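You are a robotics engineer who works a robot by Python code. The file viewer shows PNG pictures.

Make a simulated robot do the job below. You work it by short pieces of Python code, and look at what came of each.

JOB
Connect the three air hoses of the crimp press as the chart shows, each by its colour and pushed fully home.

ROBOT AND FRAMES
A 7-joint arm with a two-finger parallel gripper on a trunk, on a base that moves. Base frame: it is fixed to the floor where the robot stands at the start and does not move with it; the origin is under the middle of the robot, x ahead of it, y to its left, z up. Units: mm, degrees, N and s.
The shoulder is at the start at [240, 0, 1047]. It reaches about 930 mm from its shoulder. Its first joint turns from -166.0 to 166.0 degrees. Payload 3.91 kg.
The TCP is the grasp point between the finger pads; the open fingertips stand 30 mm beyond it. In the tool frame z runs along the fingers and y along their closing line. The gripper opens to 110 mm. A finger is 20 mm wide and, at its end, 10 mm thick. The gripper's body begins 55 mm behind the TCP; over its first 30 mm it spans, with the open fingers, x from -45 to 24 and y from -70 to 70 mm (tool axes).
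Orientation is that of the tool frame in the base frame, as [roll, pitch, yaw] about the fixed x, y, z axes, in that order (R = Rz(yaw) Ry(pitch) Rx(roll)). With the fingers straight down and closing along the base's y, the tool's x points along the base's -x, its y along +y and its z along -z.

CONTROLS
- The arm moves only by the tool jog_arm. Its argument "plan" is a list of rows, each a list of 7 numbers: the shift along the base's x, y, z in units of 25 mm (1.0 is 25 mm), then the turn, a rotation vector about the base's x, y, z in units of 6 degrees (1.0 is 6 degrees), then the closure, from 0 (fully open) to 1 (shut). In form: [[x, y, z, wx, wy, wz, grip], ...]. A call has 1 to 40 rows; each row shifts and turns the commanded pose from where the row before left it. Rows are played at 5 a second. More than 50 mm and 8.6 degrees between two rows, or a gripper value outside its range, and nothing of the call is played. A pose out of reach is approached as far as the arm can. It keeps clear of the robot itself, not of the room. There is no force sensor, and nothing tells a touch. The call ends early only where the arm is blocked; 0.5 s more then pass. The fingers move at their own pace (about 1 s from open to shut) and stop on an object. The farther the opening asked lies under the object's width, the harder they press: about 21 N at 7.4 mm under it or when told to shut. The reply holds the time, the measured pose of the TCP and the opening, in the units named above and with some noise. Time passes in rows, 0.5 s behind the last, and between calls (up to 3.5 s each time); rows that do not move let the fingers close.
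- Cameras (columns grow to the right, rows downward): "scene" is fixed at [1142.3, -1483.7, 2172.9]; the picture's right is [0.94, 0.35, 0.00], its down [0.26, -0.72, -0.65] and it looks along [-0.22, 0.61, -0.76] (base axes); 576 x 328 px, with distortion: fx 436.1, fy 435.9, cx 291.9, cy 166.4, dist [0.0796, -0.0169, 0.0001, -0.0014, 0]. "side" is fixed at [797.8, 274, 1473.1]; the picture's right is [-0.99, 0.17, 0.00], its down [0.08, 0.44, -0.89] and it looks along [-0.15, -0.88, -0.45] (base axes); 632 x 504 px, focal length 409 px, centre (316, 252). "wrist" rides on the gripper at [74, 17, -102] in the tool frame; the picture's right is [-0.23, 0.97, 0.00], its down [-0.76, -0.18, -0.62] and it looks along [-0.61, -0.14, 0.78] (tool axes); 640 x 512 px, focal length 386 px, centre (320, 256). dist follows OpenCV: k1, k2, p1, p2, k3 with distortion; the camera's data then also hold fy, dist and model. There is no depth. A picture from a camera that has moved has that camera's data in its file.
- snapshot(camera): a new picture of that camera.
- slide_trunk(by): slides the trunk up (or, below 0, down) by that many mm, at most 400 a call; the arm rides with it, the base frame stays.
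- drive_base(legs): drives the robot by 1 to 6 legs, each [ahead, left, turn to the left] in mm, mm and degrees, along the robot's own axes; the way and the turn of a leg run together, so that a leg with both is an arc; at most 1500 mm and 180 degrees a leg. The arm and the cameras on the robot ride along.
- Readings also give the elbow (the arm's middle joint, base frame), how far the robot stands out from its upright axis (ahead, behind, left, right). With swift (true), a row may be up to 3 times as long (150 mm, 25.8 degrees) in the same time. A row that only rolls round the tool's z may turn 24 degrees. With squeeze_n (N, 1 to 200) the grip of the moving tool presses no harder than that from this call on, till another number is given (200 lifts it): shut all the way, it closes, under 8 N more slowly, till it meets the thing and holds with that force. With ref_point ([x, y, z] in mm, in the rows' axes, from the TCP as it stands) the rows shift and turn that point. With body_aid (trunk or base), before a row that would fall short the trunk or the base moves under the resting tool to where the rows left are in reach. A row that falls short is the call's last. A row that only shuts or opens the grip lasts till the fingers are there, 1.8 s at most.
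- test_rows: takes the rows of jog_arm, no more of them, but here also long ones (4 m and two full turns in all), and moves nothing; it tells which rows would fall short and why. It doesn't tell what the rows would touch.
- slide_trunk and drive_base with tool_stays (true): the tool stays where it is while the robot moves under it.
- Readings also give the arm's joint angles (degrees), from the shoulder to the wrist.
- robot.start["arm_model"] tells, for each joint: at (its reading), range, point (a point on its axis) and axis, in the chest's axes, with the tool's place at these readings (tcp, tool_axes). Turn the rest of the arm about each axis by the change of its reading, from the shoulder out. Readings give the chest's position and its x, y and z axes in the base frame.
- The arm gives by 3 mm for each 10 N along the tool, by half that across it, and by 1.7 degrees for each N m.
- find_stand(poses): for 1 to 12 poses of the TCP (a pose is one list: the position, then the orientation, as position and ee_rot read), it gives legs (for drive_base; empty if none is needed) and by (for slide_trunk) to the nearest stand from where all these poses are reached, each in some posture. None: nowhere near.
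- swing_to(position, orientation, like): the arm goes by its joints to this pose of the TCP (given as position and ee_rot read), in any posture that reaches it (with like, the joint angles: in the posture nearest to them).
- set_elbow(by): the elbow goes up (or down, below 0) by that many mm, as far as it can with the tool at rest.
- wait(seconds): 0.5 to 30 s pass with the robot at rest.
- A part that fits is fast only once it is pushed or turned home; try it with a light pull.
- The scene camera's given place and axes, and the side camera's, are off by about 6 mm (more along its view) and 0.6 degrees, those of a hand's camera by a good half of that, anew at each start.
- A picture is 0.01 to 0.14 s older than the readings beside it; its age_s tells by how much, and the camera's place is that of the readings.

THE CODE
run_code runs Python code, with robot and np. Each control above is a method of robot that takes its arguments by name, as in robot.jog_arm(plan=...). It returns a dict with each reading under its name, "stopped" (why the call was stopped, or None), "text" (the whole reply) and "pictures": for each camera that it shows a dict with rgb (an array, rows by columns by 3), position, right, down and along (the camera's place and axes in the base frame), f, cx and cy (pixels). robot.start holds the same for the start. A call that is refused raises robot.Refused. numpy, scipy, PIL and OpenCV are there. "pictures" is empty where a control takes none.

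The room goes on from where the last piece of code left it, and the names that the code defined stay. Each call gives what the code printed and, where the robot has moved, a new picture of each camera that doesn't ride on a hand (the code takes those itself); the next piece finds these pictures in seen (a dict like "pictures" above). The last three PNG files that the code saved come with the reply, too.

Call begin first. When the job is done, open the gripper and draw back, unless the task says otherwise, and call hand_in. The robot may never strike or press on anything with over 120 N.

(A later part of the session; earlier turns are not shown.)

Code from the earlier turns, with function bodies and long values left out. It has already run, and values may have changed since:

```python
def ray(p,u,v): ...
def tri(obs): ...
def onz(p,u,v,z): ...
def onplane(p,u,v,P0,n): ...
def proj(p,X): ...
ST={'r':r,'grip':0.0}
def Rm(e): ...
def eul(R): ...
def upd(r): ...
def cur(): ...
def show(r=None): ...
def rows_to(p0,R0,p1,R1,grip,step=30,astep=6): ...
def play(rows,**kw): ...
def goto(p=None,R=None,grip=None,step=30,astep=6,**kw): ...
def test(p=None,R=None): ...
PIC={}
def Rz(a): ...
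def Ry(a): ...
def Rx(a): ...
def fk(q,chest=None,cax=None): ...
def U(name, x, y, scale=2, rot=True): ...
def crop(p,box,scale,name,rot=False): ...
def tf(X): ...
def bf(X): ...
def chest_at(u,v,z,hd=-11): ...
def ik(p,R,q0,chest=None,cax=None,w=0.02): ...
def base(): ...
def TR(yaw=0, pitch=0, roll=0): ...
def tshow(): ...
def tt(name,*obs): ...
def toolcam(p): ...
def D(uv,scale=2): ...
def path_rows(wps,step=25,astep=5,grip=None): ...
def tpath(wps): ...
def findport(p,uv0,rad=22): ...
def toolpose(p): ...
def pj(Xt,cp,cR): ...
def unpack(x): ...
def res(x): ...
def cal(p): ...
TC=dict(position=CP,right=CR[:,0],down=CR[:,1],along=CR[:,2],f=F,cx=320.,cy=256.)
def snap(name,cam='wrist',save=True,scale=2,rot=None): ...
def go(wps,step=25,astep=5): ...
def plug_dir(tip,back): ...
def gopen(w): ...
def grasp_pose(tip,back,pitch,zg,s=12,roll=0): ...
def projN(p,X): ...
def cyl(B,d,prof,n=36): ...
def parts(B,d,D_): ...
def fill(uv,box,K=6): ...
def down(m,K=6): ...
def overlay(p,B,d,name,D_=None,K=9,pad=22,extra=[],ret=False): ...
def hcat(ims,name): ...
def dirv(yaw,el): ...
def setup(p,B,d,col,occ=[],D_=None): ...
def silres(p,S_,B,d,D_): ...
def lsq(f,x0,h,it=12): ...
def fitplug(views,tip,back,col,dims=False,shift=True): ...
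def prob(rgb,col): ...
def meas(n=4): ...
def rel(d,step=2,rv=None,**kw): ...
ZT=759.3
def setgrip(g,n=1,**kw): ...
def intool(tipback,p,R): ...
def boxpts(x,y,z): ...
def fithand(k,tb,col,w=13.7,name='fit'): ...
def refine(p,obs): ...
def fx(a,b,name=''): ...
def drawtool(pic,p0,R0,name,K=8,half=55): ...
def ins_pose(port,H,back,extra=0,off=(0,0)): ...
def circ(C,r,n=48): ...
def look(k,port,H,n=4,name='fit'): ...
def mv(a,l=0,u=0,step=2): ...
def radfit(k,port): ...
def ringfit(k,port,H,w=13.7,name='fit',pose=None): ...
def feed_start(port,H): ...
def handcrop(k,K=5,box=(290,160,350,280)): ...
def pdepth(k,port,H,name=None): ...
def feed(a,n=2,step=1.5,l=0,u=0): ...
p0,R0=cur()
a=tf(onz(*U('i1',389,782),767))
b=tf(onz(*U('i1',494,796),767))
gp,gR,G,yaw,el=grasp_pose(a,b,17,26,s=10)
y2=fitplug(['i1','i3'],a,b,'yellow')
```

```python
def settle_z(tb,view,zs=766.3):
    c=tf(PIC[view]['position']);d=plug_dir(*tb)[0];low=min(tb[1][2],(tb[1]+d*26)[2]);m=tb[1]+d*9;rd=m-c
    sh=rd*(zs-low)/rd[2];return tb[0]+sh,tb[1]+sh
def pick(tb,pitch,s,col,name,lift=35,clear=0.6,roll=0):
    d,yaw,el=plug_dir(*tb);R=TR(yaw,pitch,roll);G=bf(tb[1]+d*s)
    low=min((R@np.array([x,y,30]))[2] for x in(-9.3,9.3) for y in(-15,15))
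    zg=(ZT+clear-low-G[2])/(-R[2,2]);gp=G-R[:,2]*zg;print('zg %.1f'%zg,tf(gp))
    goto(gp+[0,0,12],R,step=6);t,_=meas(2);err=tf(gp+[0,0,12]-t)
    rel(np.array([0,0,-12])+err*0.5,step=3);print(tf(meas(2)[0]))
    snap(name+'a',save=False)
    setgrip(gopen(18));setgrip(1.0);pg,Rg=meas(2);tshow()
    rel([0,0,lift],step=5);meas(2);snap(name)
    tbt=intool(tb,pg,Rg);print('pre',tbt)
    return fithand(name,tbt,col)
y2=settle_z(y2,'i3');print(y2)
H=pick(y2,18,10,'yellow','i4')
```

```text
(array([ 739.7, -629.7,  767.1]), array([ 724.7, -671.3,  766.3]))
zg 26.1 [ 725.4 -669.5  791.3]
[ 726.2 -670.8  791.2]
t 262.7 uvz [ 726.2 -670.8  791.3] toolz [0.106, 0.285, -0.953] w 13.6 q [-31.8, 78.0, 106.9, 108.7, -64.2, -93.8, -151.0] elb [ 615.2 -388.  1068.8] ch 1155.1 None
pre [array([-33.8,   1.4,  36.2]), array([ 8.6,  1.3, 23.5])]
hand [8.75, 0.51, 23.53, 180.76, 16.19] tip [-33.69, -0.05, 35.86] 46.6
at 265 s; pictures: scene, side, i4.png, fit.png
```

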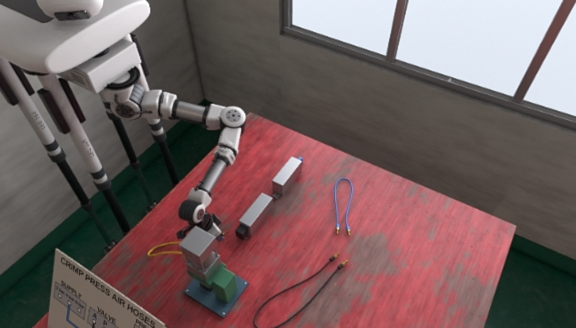

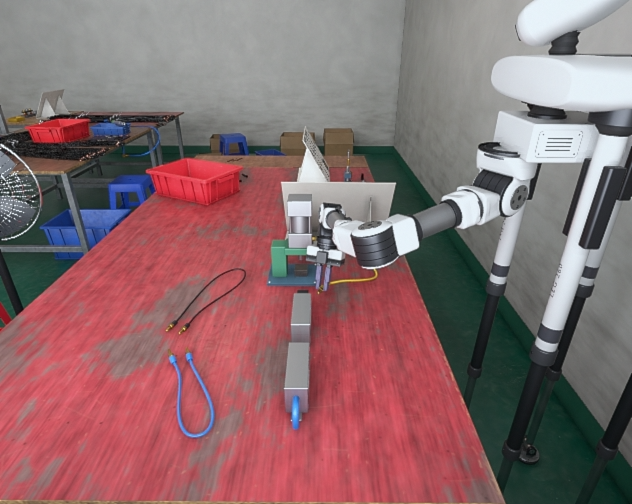

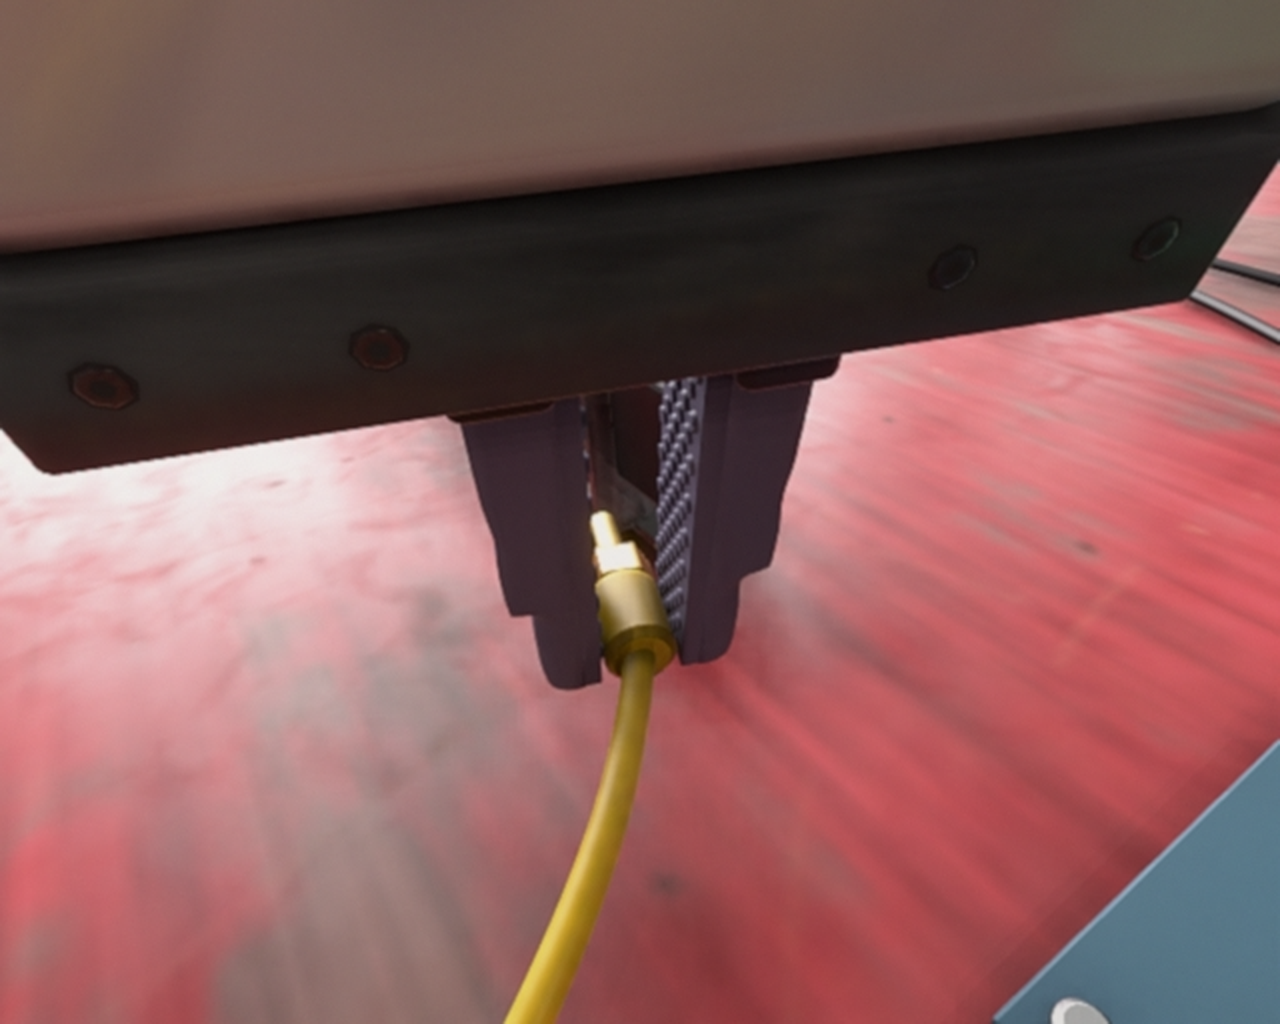

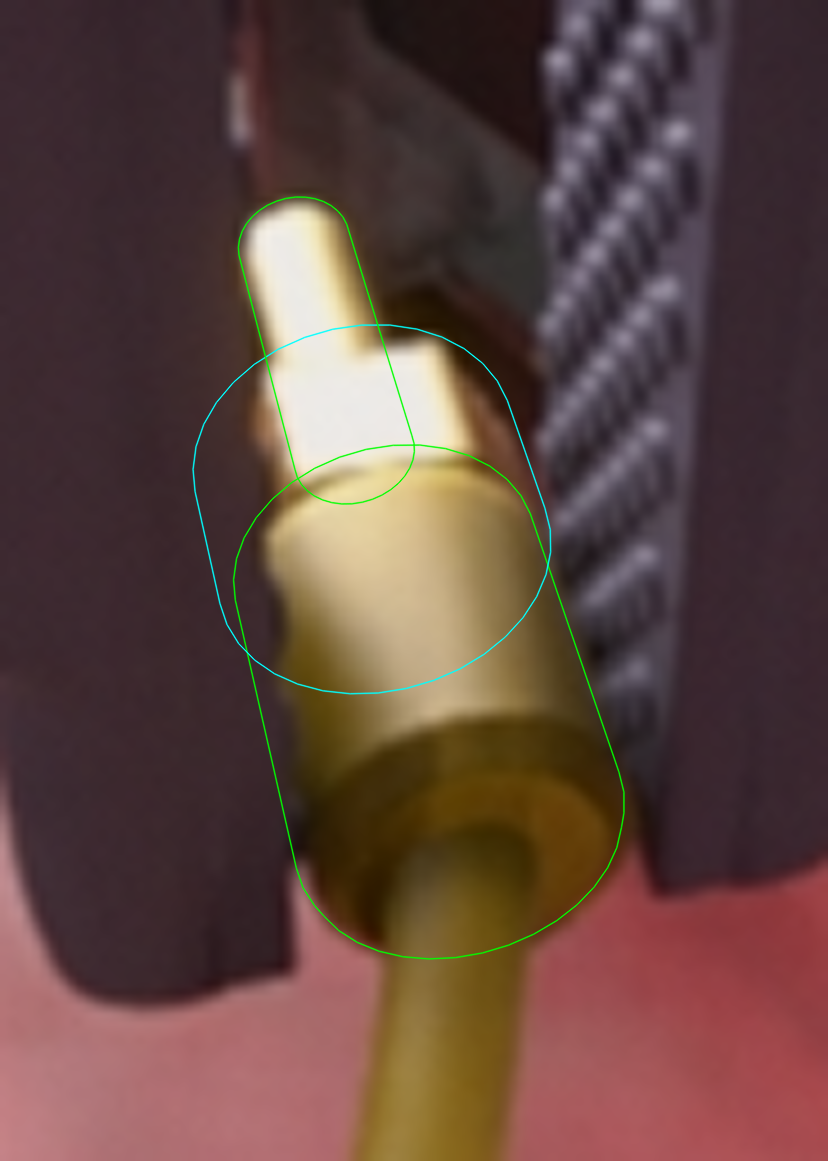

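```python
pp,R=ins_pose('B',H,70)
go([(bf([690,-640,850]),TR(50,17)),(pp+bf([0,-20,35]),R)],step=12,astep=4);meas(2);snap('i5',scale=1);H=fithand('i5',H,'yellow')
```

```text
10 every row is in reach
t 269.1 uvz [ 646.5 -578.9  859.2] toolz [0.284, 0.002, -0.959] w 13.6 q [-60.7, 94.3, 111.8, 140.6, -58.4, -71.3, -87.5] elb [ 500.8 -246.1 1168.1] ch 1155.8 None
hand [13.47, -0.74, 25.98, 177.84, 8.44] tip [-30.23, 0.91, 32.47] 148.3
at 270 s; pictures: scene, side, i5.png, fit.png
```

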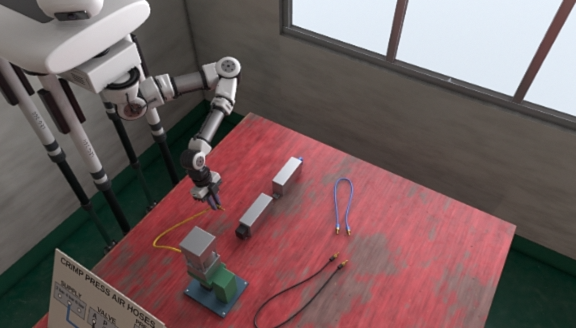

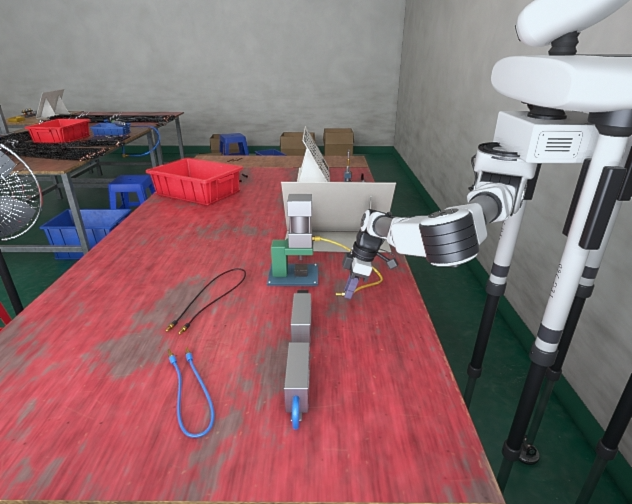

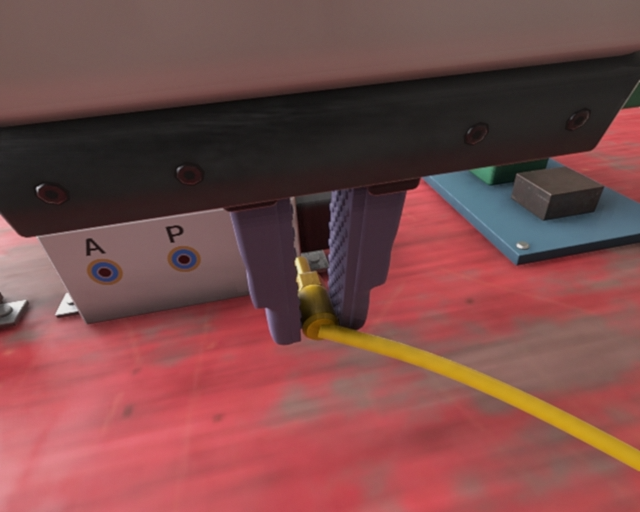

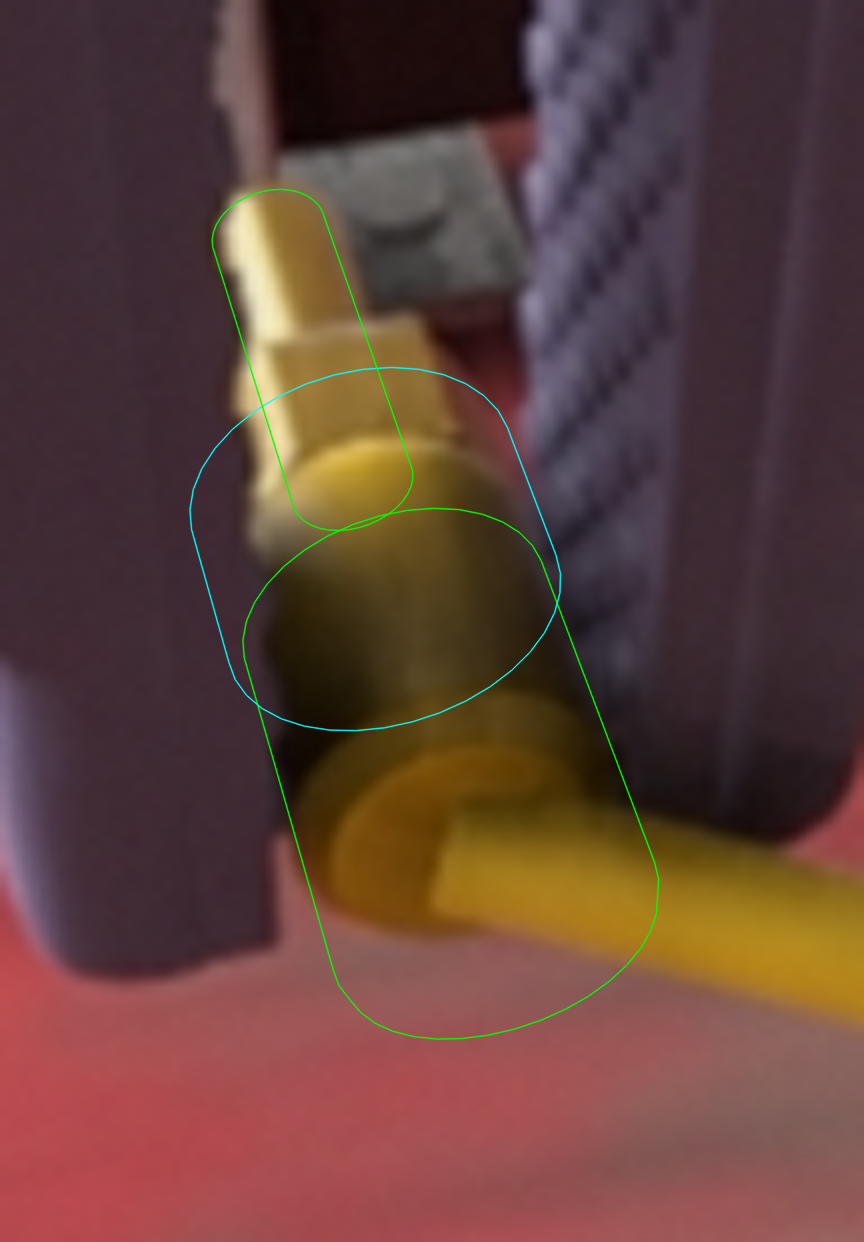

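```python
H=[np.array([-33.69,0.1,35.9]),np.array([8.75,0.4,23.55])]
def hview(k,H,name='fit2'):
    d=(H[0]-H[1])/np.linalg.norm(H[0]-H[1]);overlay(dict(TC,rgb=PIC[k]['rgb']),H[1],d,name,K=8,pad=12)
hview('i5',H)
pp,R=ins_pose('B',H,35);goto(pp,R,step=8);meas(2)
pp,R=ins_pose('B',H,16,off=(2,-1));goto(pp,R,step=5);tshow()
e=look('j1','B',H,n=2)
```

```text
t 273.1 uvz [ 703.9 -556.8  823. ] toolz [0.277, 0.005, -0.961] w 13.6 q [-59.5, 91.4, 114.5, 129.1, -58.2, -66.4, -78.7] elb [ 506.6 -248.8 1150.1] ch 1155.8 None
port seen off [0.58, 0.51] | port-tip: ahead 14.40 left -1.85 up 1.75 | plug yaw 0.2 el -0.1 cost 0.70
at 274 s; pictures: scene, side, fit2.png, fit.png
```

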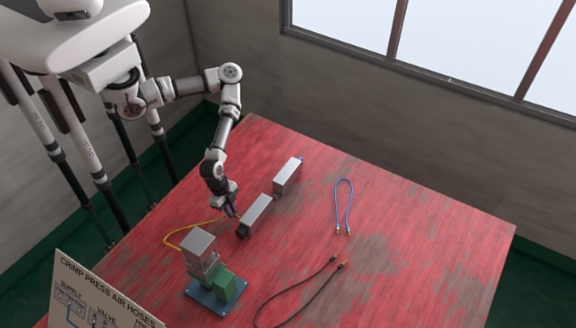

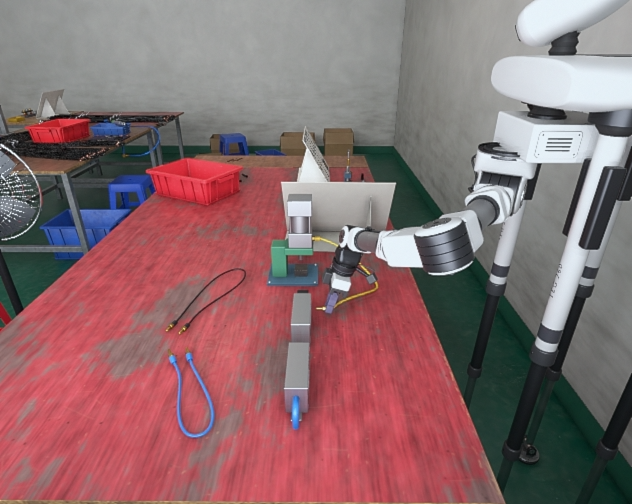

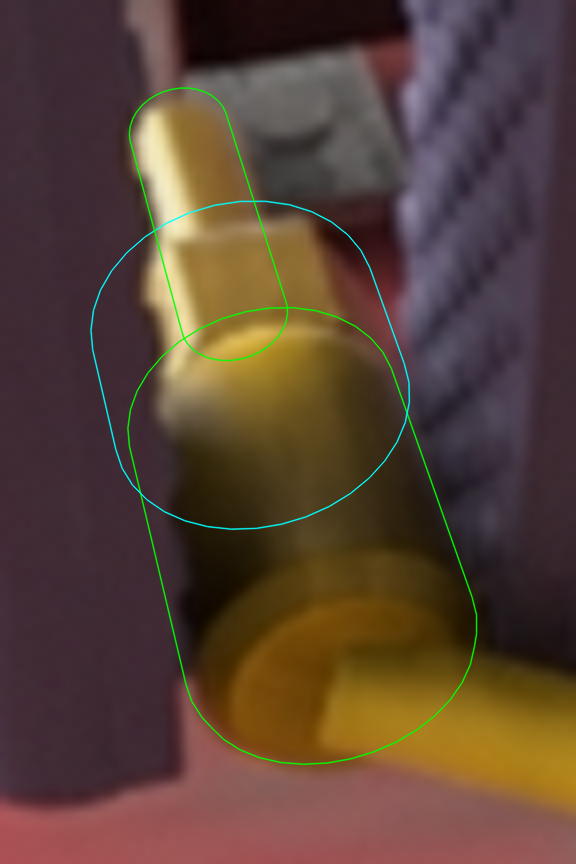

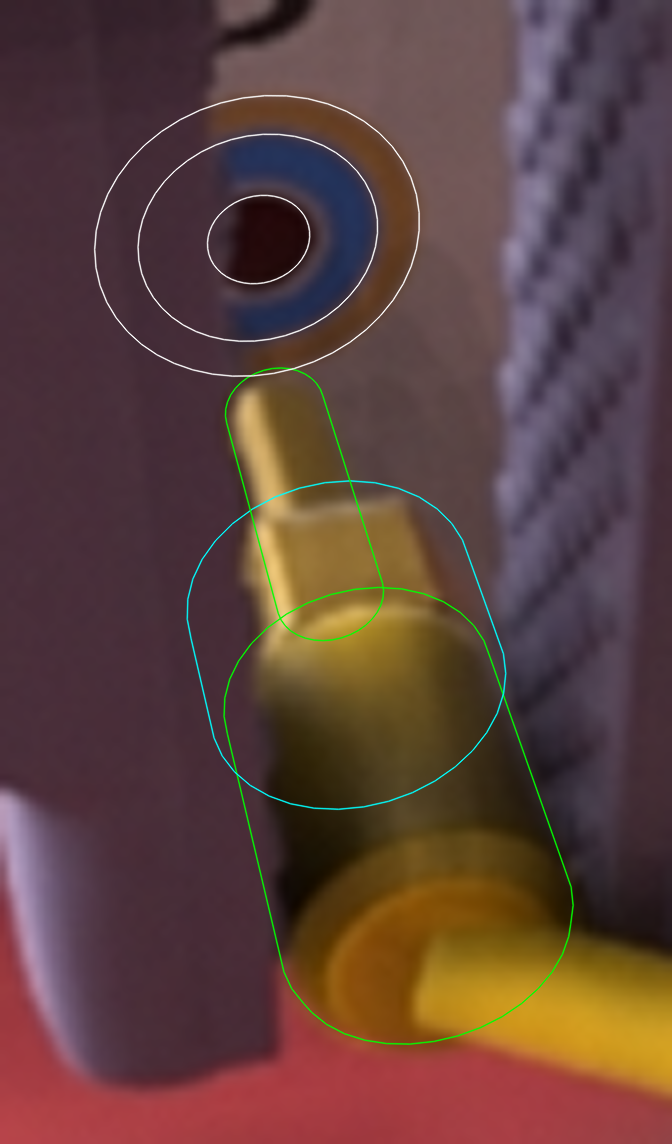

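```python
H[0]=H[0]+[0.3,0.0,0.4]
e=look('j1','B',H,n=1,name=None)
mv(e[0]-4,e[1],e[2],step=3)
e=look('j2','B',H,n=2)
mv(0,e[1],e[2])
feed_start('B',H)
for a in (4,3,3):
    dp,lag=feed(a)
    if lag>3.2: break
```

```text
port seen off [0.58, 0.51] | port-tip: ahead 14.58 left -1.85 up 2.22 | plug yaw 0.2 el -0.7 cost 0.73
port seen off [1.12, -1.01] | port-tip: ahead 5.62 left -0.13 up -0.60 | plug yaw 0.3 el -0.7 cost 0.71
cmd 4.0 depth -3.4 (pic -2.0, lat -0.6) lag 1.4 left -1.5 up -0.0 rot [0.0, 0.0, -0.02] w 13.6
cmd 7.0 depth 0.2 (pic 0.4, lat 0.1) lag 0.8 left -2.8 up 1.8 rot [-0.0, 0.0, 0.03] w 13.6
cmd 10.0 depth 2.8 (pic 3.8, lat 0.1) lag 1.2 left -1.7 up 0.3 rot [0.1, 0.0, 0.11] w 13.6
at 282 s; pictures: scene, side, fit.png, feed.png
```

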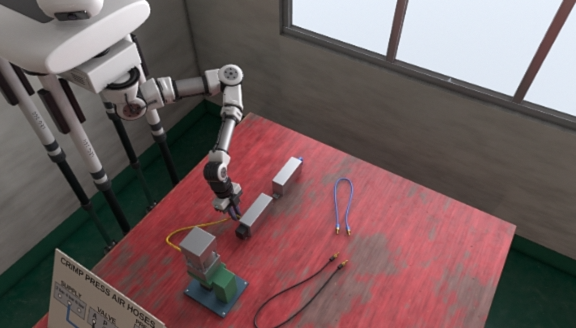

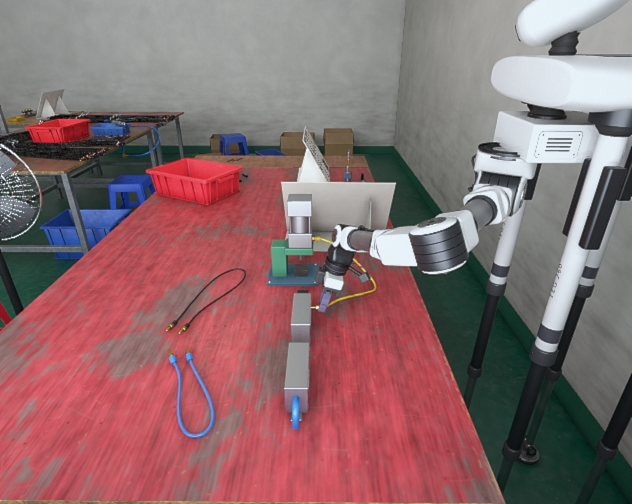

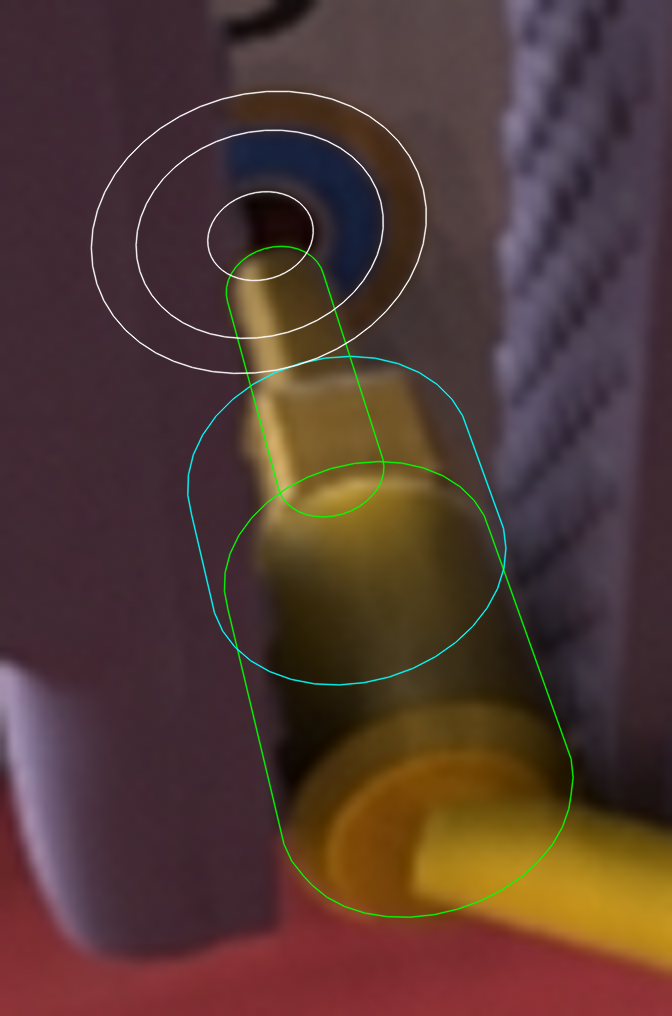

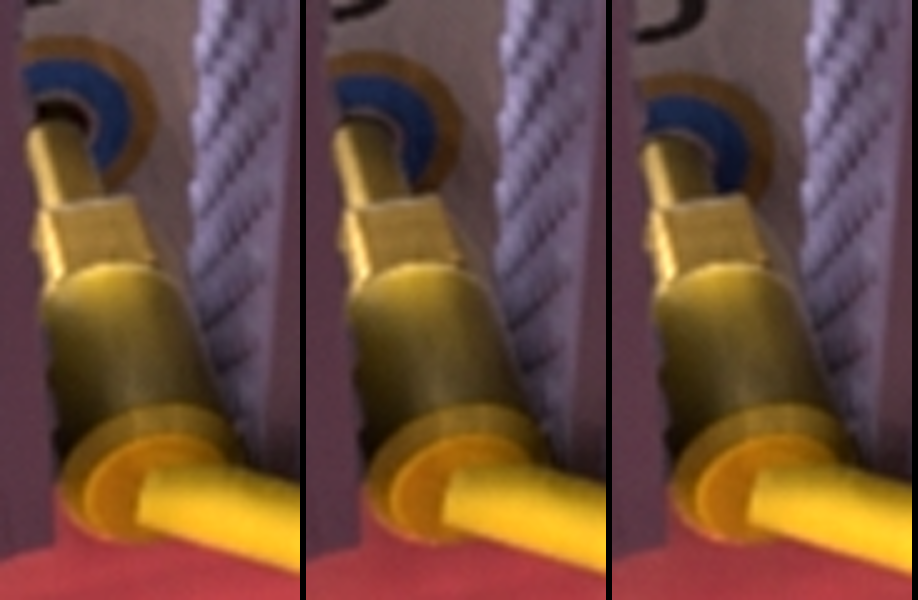

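```python
for a in (4,4,3,3,2,2,1.5):
    dp,lag=feed(a)
    if lag>8: break
```

```text
cmd 14.0 depth 6.1 (pic 6.6, lat -0.1) lag 1.9 left -1.6 up 1.2 rot [-0.1, 0.15, -0.2] w 13.6
cmd 18.0 depth 9.4 (pic 10.3, lat -0.2) lag 2.6 left -1.9 up 0.1 rot [-0.1, 0.1, -0.25] w 13.6
cmd 21.0 depth 11.4 (pic 12.0, lat -0.2) lag 3.7 left -2.6 up 0.7 rot [-0.0, 0.2, -0.17] w 13.6
cmd 24.0 depth 12.3 (pic 13.6, lat -0.2) lag 5.7 left -1.9 up 0.9 rot [-0.1, 0.6, -0.15] w 13.6
cmd 26.0 depth 14.3 (pic 13.9, lat -0.2) lag 5.8 left -0.9 up 0.5 rot [-0.06, 0.75, -0.13] w 13.6
cmd 28.0 depth 16.5 (pic 17.5, lat -0.2) lag 5.6 left -1.1 up -0.9 rot [-0.01, 0.7, -0.12] w 13.6
cmd 29.5 depth 18.3 (pic 18.5, lat -0.4) lag 5.2 left -1.0 up -0.4 rot [-0.01, 0.7, -0.12] w 13.6
at 290 s; pictures: scene, side, feed.png
```

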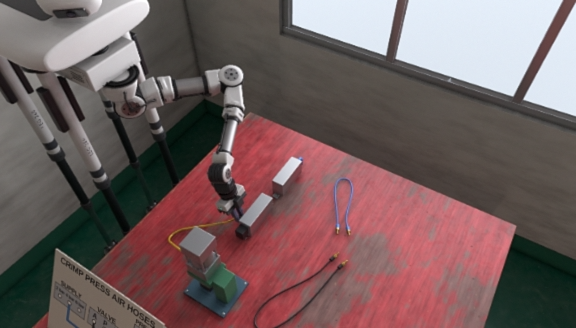

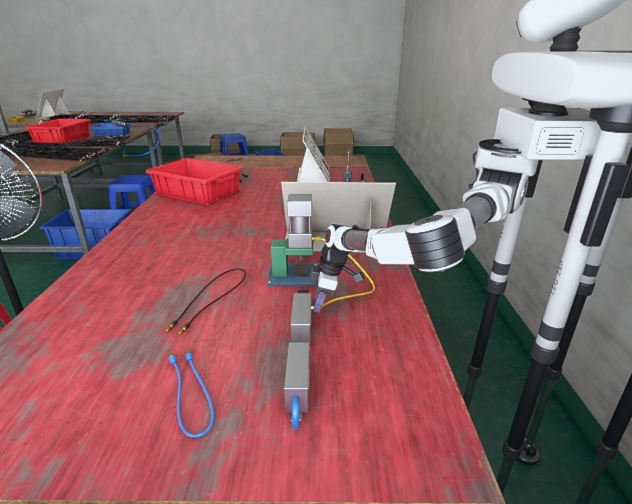

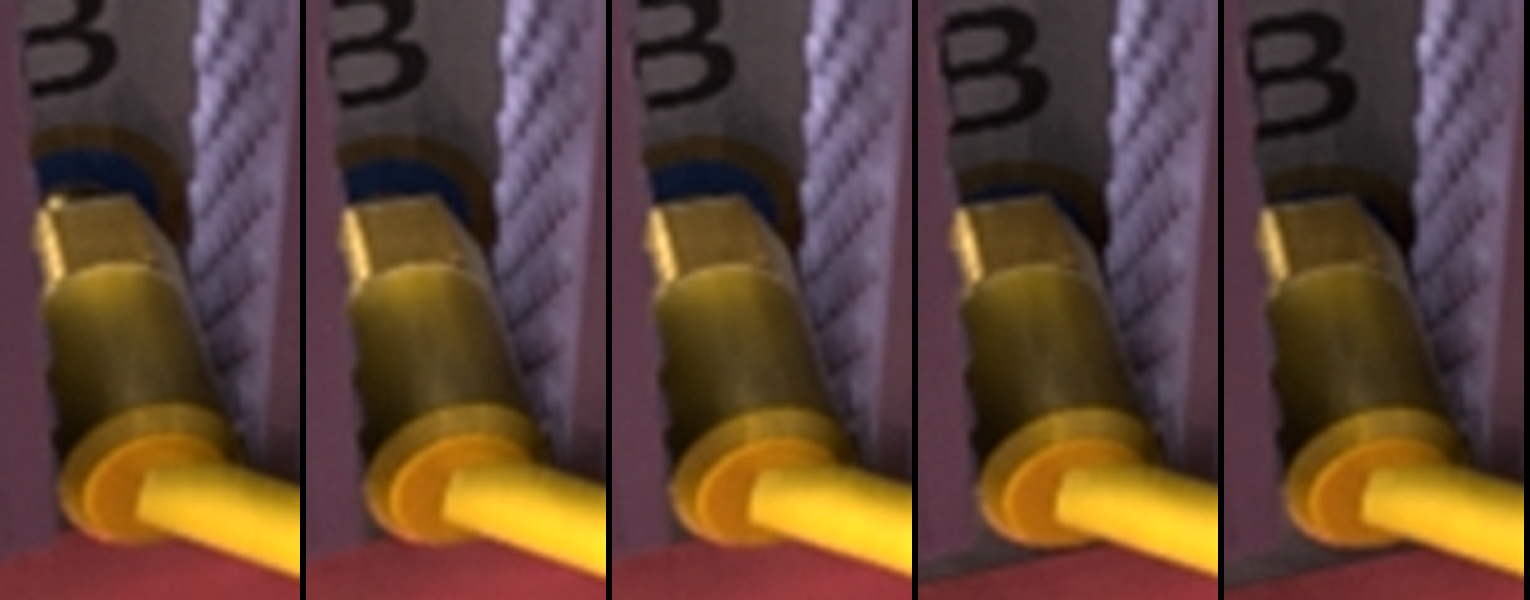

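```python
for a in (1.3,1.2,-7.5,-3.5,8.5,-5):
    dp,lag=feed(a,step=2.5)
```

```text
cmd 30.8 depth 18.6 (pic 18.7, lat -0.2) lag 6.3 left -1.1 up -0.4 rot [-0.01, 0.85, -0.22] w 13.6
cmd 32.0 depth 18.6 (pic 18.7, lat -0.2) lag 7.4 left -1.2 up -0.4 rot [-0.01, 0.9, -0.32] w 13.6
cmd 24.5 depth 18.7 (pic 18.7, lat -0.2) lag -0.1 left -1.0 up 0.0 rot [-0.14, -0.05, -0.16] w 13.6
cmd 21.0 depth 18.6 (pic 18.6, lat -0.3) lag -3.5 left -1.0 up 0.1 rot [-0.19, -0.55, -0.28] w 13.8
cmd 29.5 depth 18.6 (pic 18.8, lat -0.2) lag 5.0 left -1.0 up -0.1 rot [-0.29, 0.55, -0.2] w 13.8
cmd 24.5 depth 18.6 (pic 19.2, lat -0.4) lag -0.1 left -1.0 up 0.1 rot [-0.14, 0.05, -0.21] w 13.8
at 298 s; pictures: scene, side, feed.png
```

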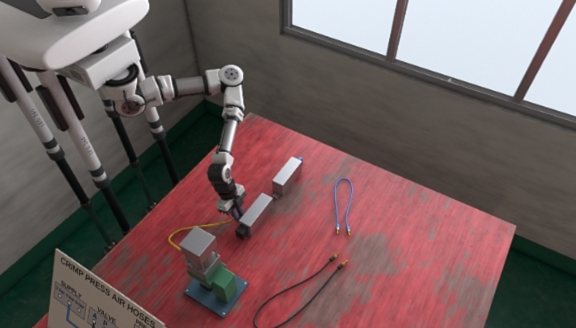

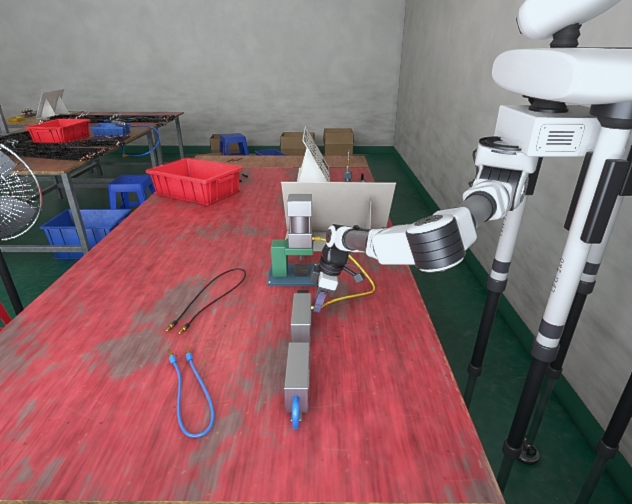

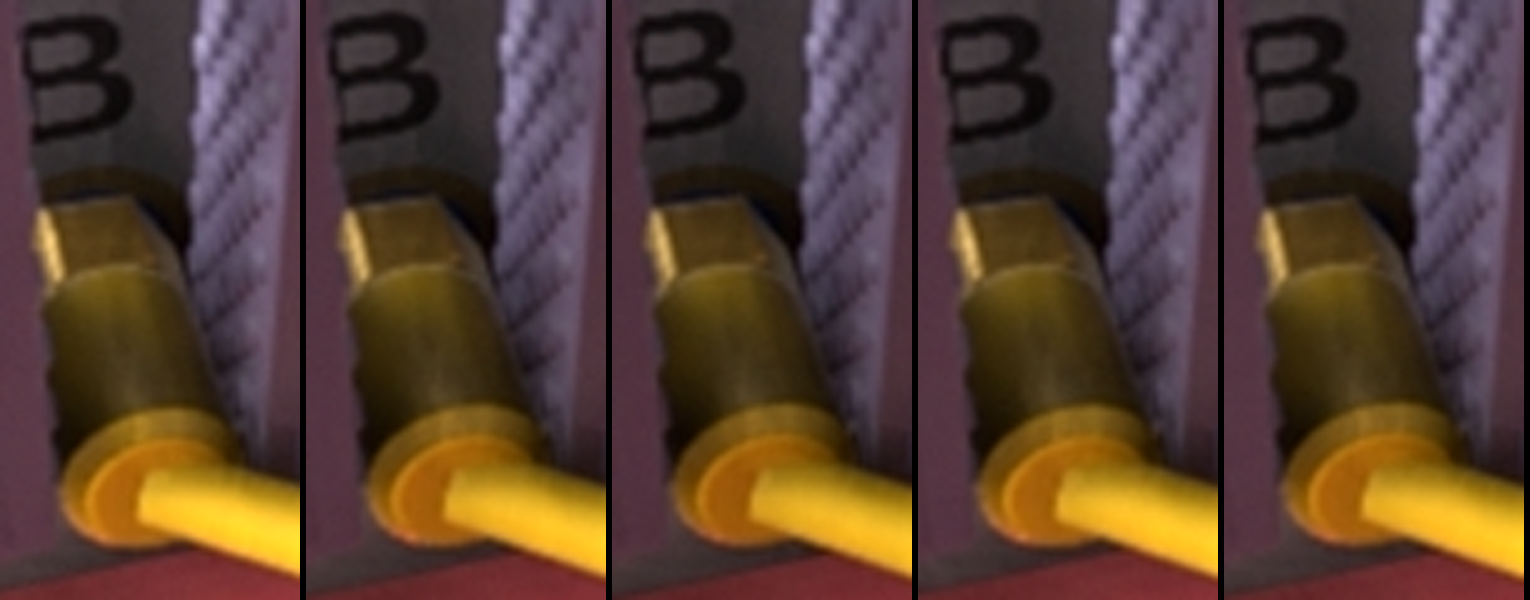

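```python
def release(w=24,up=50):
    setgrip(gopen(w));p0,R0=cur();goto(p0-R0[:,2]*up+bf([-5,0,0]),R0,step=8);tshow()
release();p=snap('j3')
ST['grip']=gopen(34)
go([(bf([740,-520,980]),TR(-10,20)),(bf([860,-520,980]),TR(-50,25))],step=20)
r=upd(robot.drive_base(legs=[[8,255,0]]));print(base(),r['stopped']);tshow()
```

```text
t 301.9 uvz [ 716.9 -558.6  873.8] toolz [0.276, 0.001, -0.961] w 23.7 q [-60.0, 92.9, 108.5, 128.4, -64.6, -68.8, -74.9] elb [ 507.3 -248.  1178.8] ch 1169.8 None
9 every row is in reach
t 305.3 uvz [ 861.2 -520.1  979.7] toolz [0.269, -0.328, -0.906] w 33.7 q [-60.5, 92.4, 91.1, 100.4, -97.2, -63.8, 11.5] elb [ 506.1 -250.5 1173.1] ch 1159.2 None
(array([  66.6, -305.6]), -10.6) None
t 308.1 uvz [ 867.4 -274.6  978.8] toolz [0.275, -0.325, -0.905] w 33.7 q [-60.5, 92.4, 91.2, 100.4, -97.1, -63.7, 11.3] elb [ 512.8   -3.1 1171.4] ch 1157.8 None
at 308 s; pictures: scene, side, j3.png
```

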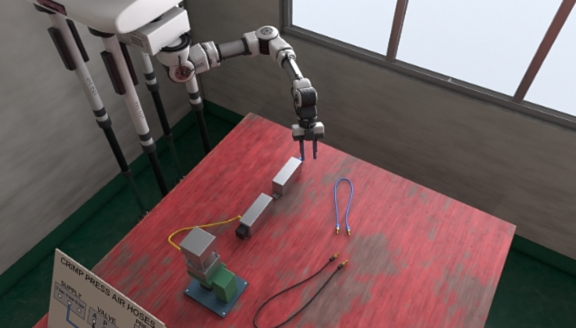

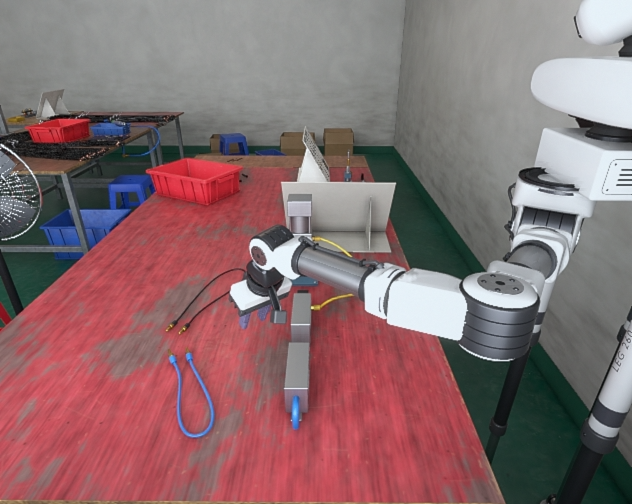

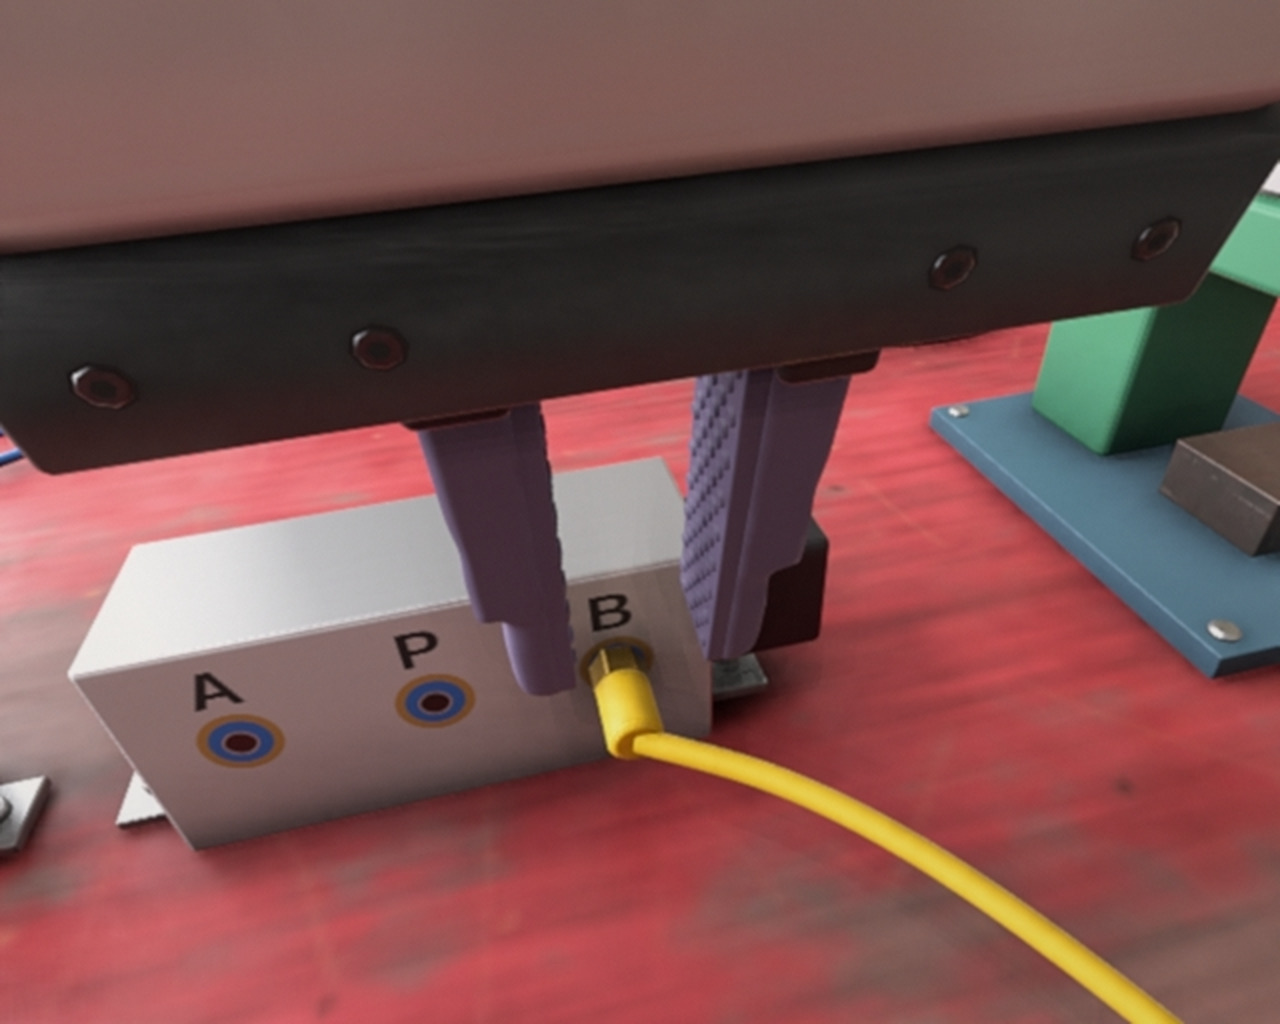

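```python
r=upd(robot.slide_trunk(by=-140,tool_stays=True));tshow()
b1=(np.array([1076.6,-409.4,772.5]),np.array([1057.6,-370.6,766.5]))
for pitch,roll in ((25,0),(25,3),(25,-3),(25,6),(25,-6)):
    gp,gR,G,yaw,el=grasp_pose(*b1,pitch,26.5,s=11,roll=roll);w=tf(gp-gR[:,2]*205)
    print(pitch,roll,w,np.linalg.norm(w-np.r_[base()[0]+[239.5,0],ST['r']['chest position'][2]]));tpath([(gp+[0,0,40],gR),(gp,gR)])
```

```text
t 310.8 uvz [ 867.6 -274.4  979.3] toolz [0.275, -0.325, -0.905] w 33.7 q [-59.7, 102.0, 79.7, 95.9, -108.4, -74.1, 12.0] elb [ 510.4  -16.7 1101.3] ch 1020.8 None
25 0 [1019.4 -292.5  977.8] 714.6766058174661
7 every row is in reach
25 3 [1008.5 -298.   977.5] 703.8150276596654
7 every row is in reach
25 -3 [1030.3 -287.3  977.5] 725.7237461331218
7 would fall short: row 7 (row 7: the arm is stretched; short by 20.0 mm and 0.0 degrees; no clear posture reaches the last pose from here; it does with the base 100.0 mm ahead and 0.0 to the left; it does with the tool turned by [7.0, -26.0, 13.0] degrees about the base axes; with body_aid the robot looks for a place from which the rows are in reach)
25 6 [ 997.9 -303.6  976.7] 693.1781965311942
7 every row is in reach
25 -6 [1041.3 -282.4  976.7] 736.9185118005428
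7 would fall short: row 6 (row 6: the arm is stretched; short by 14.0 mm and 1.0 degrees; no clear posture reaches the last pose from here; it does with the base 100.0 mm ahead and 0.0 to the left; it does with the tool turned by [7.0, -26.0, 13.0] degrees about the base axes; with body_aid the robot looks for a place from which the rows are in reach)
at 311 s; pictures: scene, side
```

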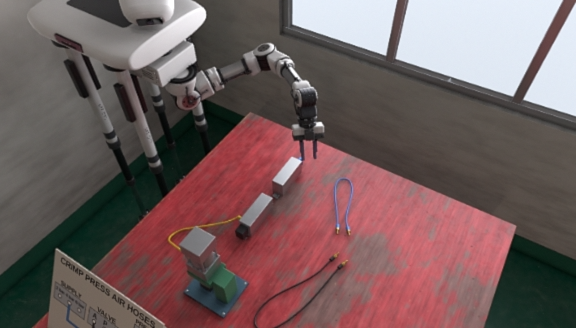

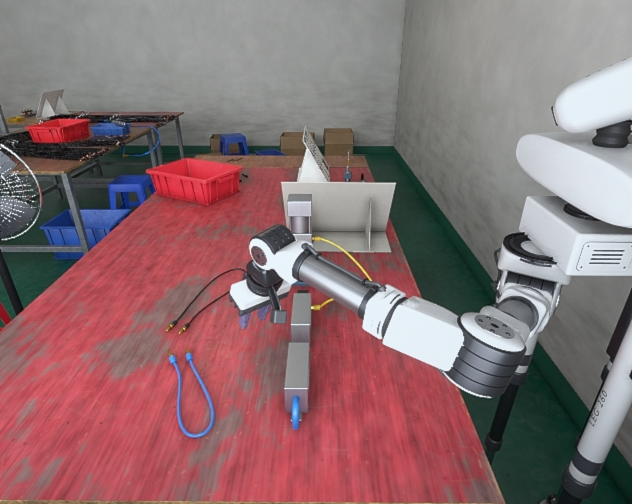

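```python
gp,gR,G,yaw,el=grasp_pose(*b1,25,26.5,s=11,roll=3)
go([(gp+bf([-20,10,90]),gR),(gp+[0,0,42],gR)],step=15);meas(2);p=snap('k1')
b1=fitplug(['f1','f2','k1'],*b1,'blue');print(b1,plug_dir(*b1))
```

```text
7 every row is in reach
t 315.1 uvz [1055.7 -373.4  832.1] toolz [0.229, -0.362, -0.904] w 33.7 q [-19.0, 87.8, 84.7, 38.1, -100.8, -71.9, 47.1] elb [ 658.9 -216.5 1011.8] ch 1020.8 None
fit [1060.24, -372.16, 764.47, -62.7, 7.76, 44.19, 6.84, 2.84, -1.46, -0.32, -0.2, 0.45, 0.54, -0.98] 292.3028783762393
(array([1080.3, -411.1,  770.4]), array([1060.2, -372.2,  764.5])) (array([ 0.5, -0.9,  0.1]), np.float64(-62.70470751767977), np.float64(7.7584240543801535))
at 316 s; pictures: scene, side, k1.png, fit.png
```

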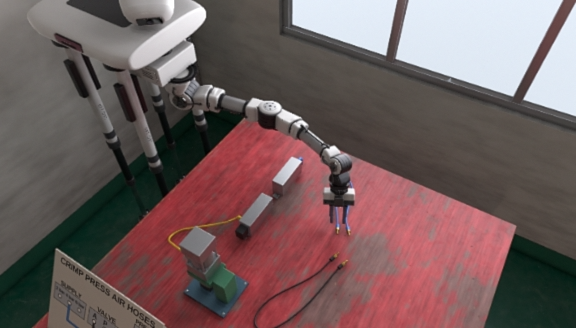

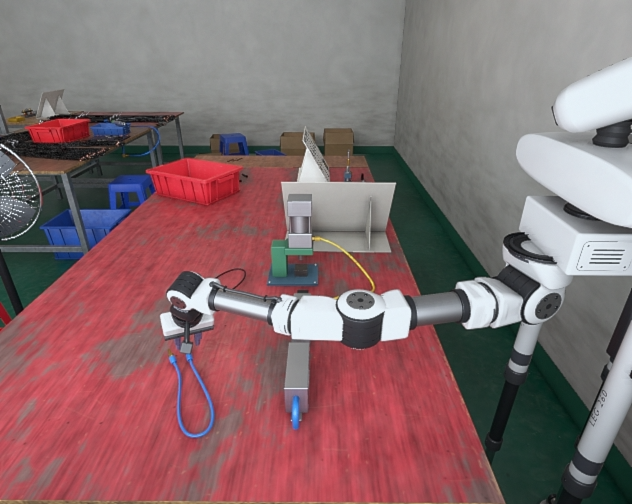

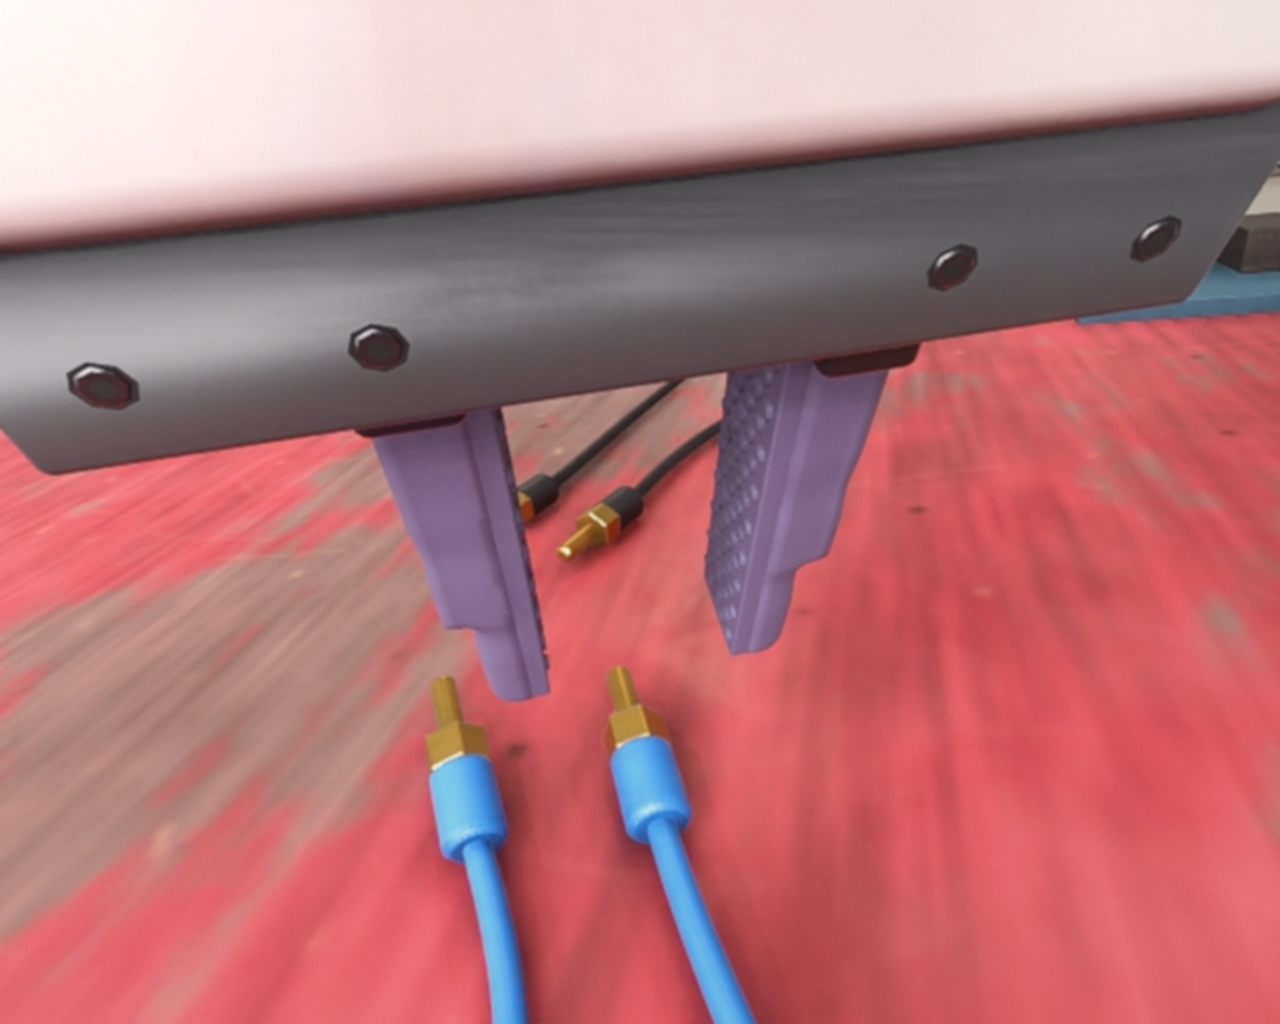

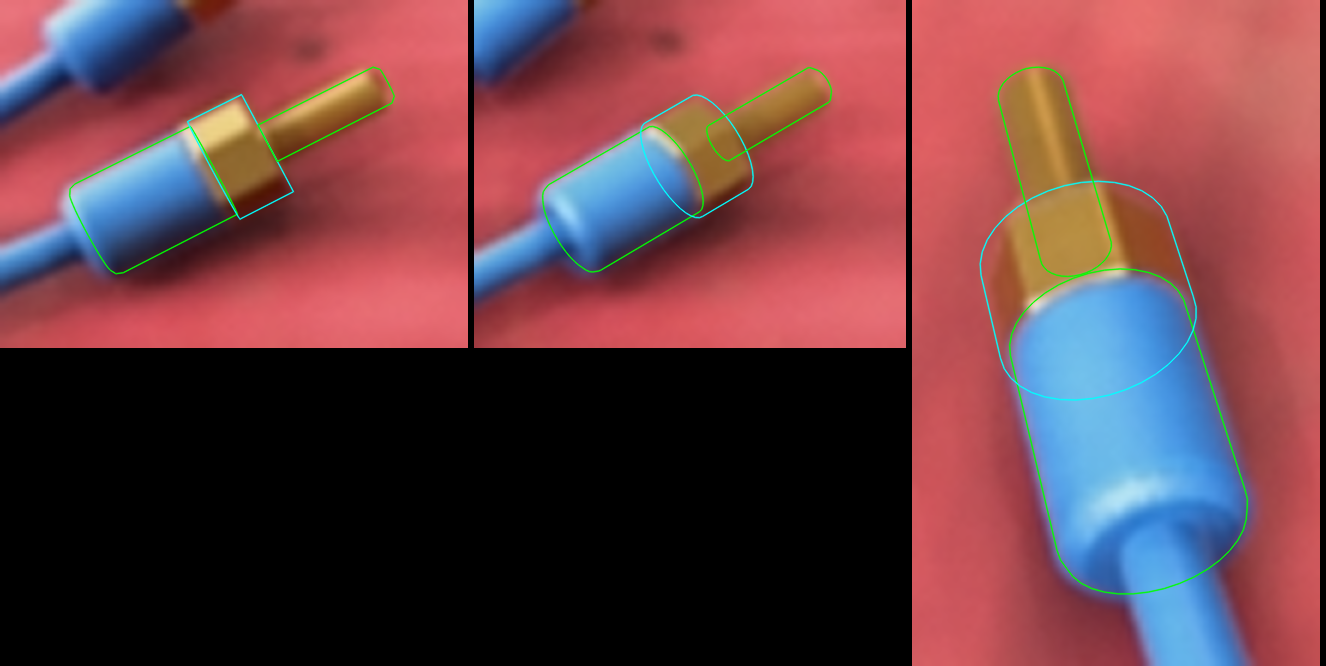

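```python
b1=settle_z(b1,'k1',766.0);print(b1)
H=pick(b1,25,11,'blue','k2',roll=3,clear=0.3)
```

```text
(array([1079.8, -409.8,  772. ]), array([1059.7, -370.8,  766. ]))
zg 26.4 [1058.3 -371.2  791.4]
[1058.  -371.1  792.7]
t 321.2 uvz [1058.  -371.2  792.7] toolz [0.238, -0.346, -0.907] w 13.6 q [-18.8, 87.2, 90.2, 37.5, -104.2, -68.0, 46.4] elb [ 655.7 -218.6  992.5] ch 1011.3 None
pre [array([-31.5,  -0.4,  37.3]), array([10.8,  0.5, 24.5])]
hand [10.16, 0.48, 24.18, 184.14, 4.44] tip [-33.79, -2.7, 27.6] 223.1
at 324 s; pictures: scene, side, k2.png, fit.png
```

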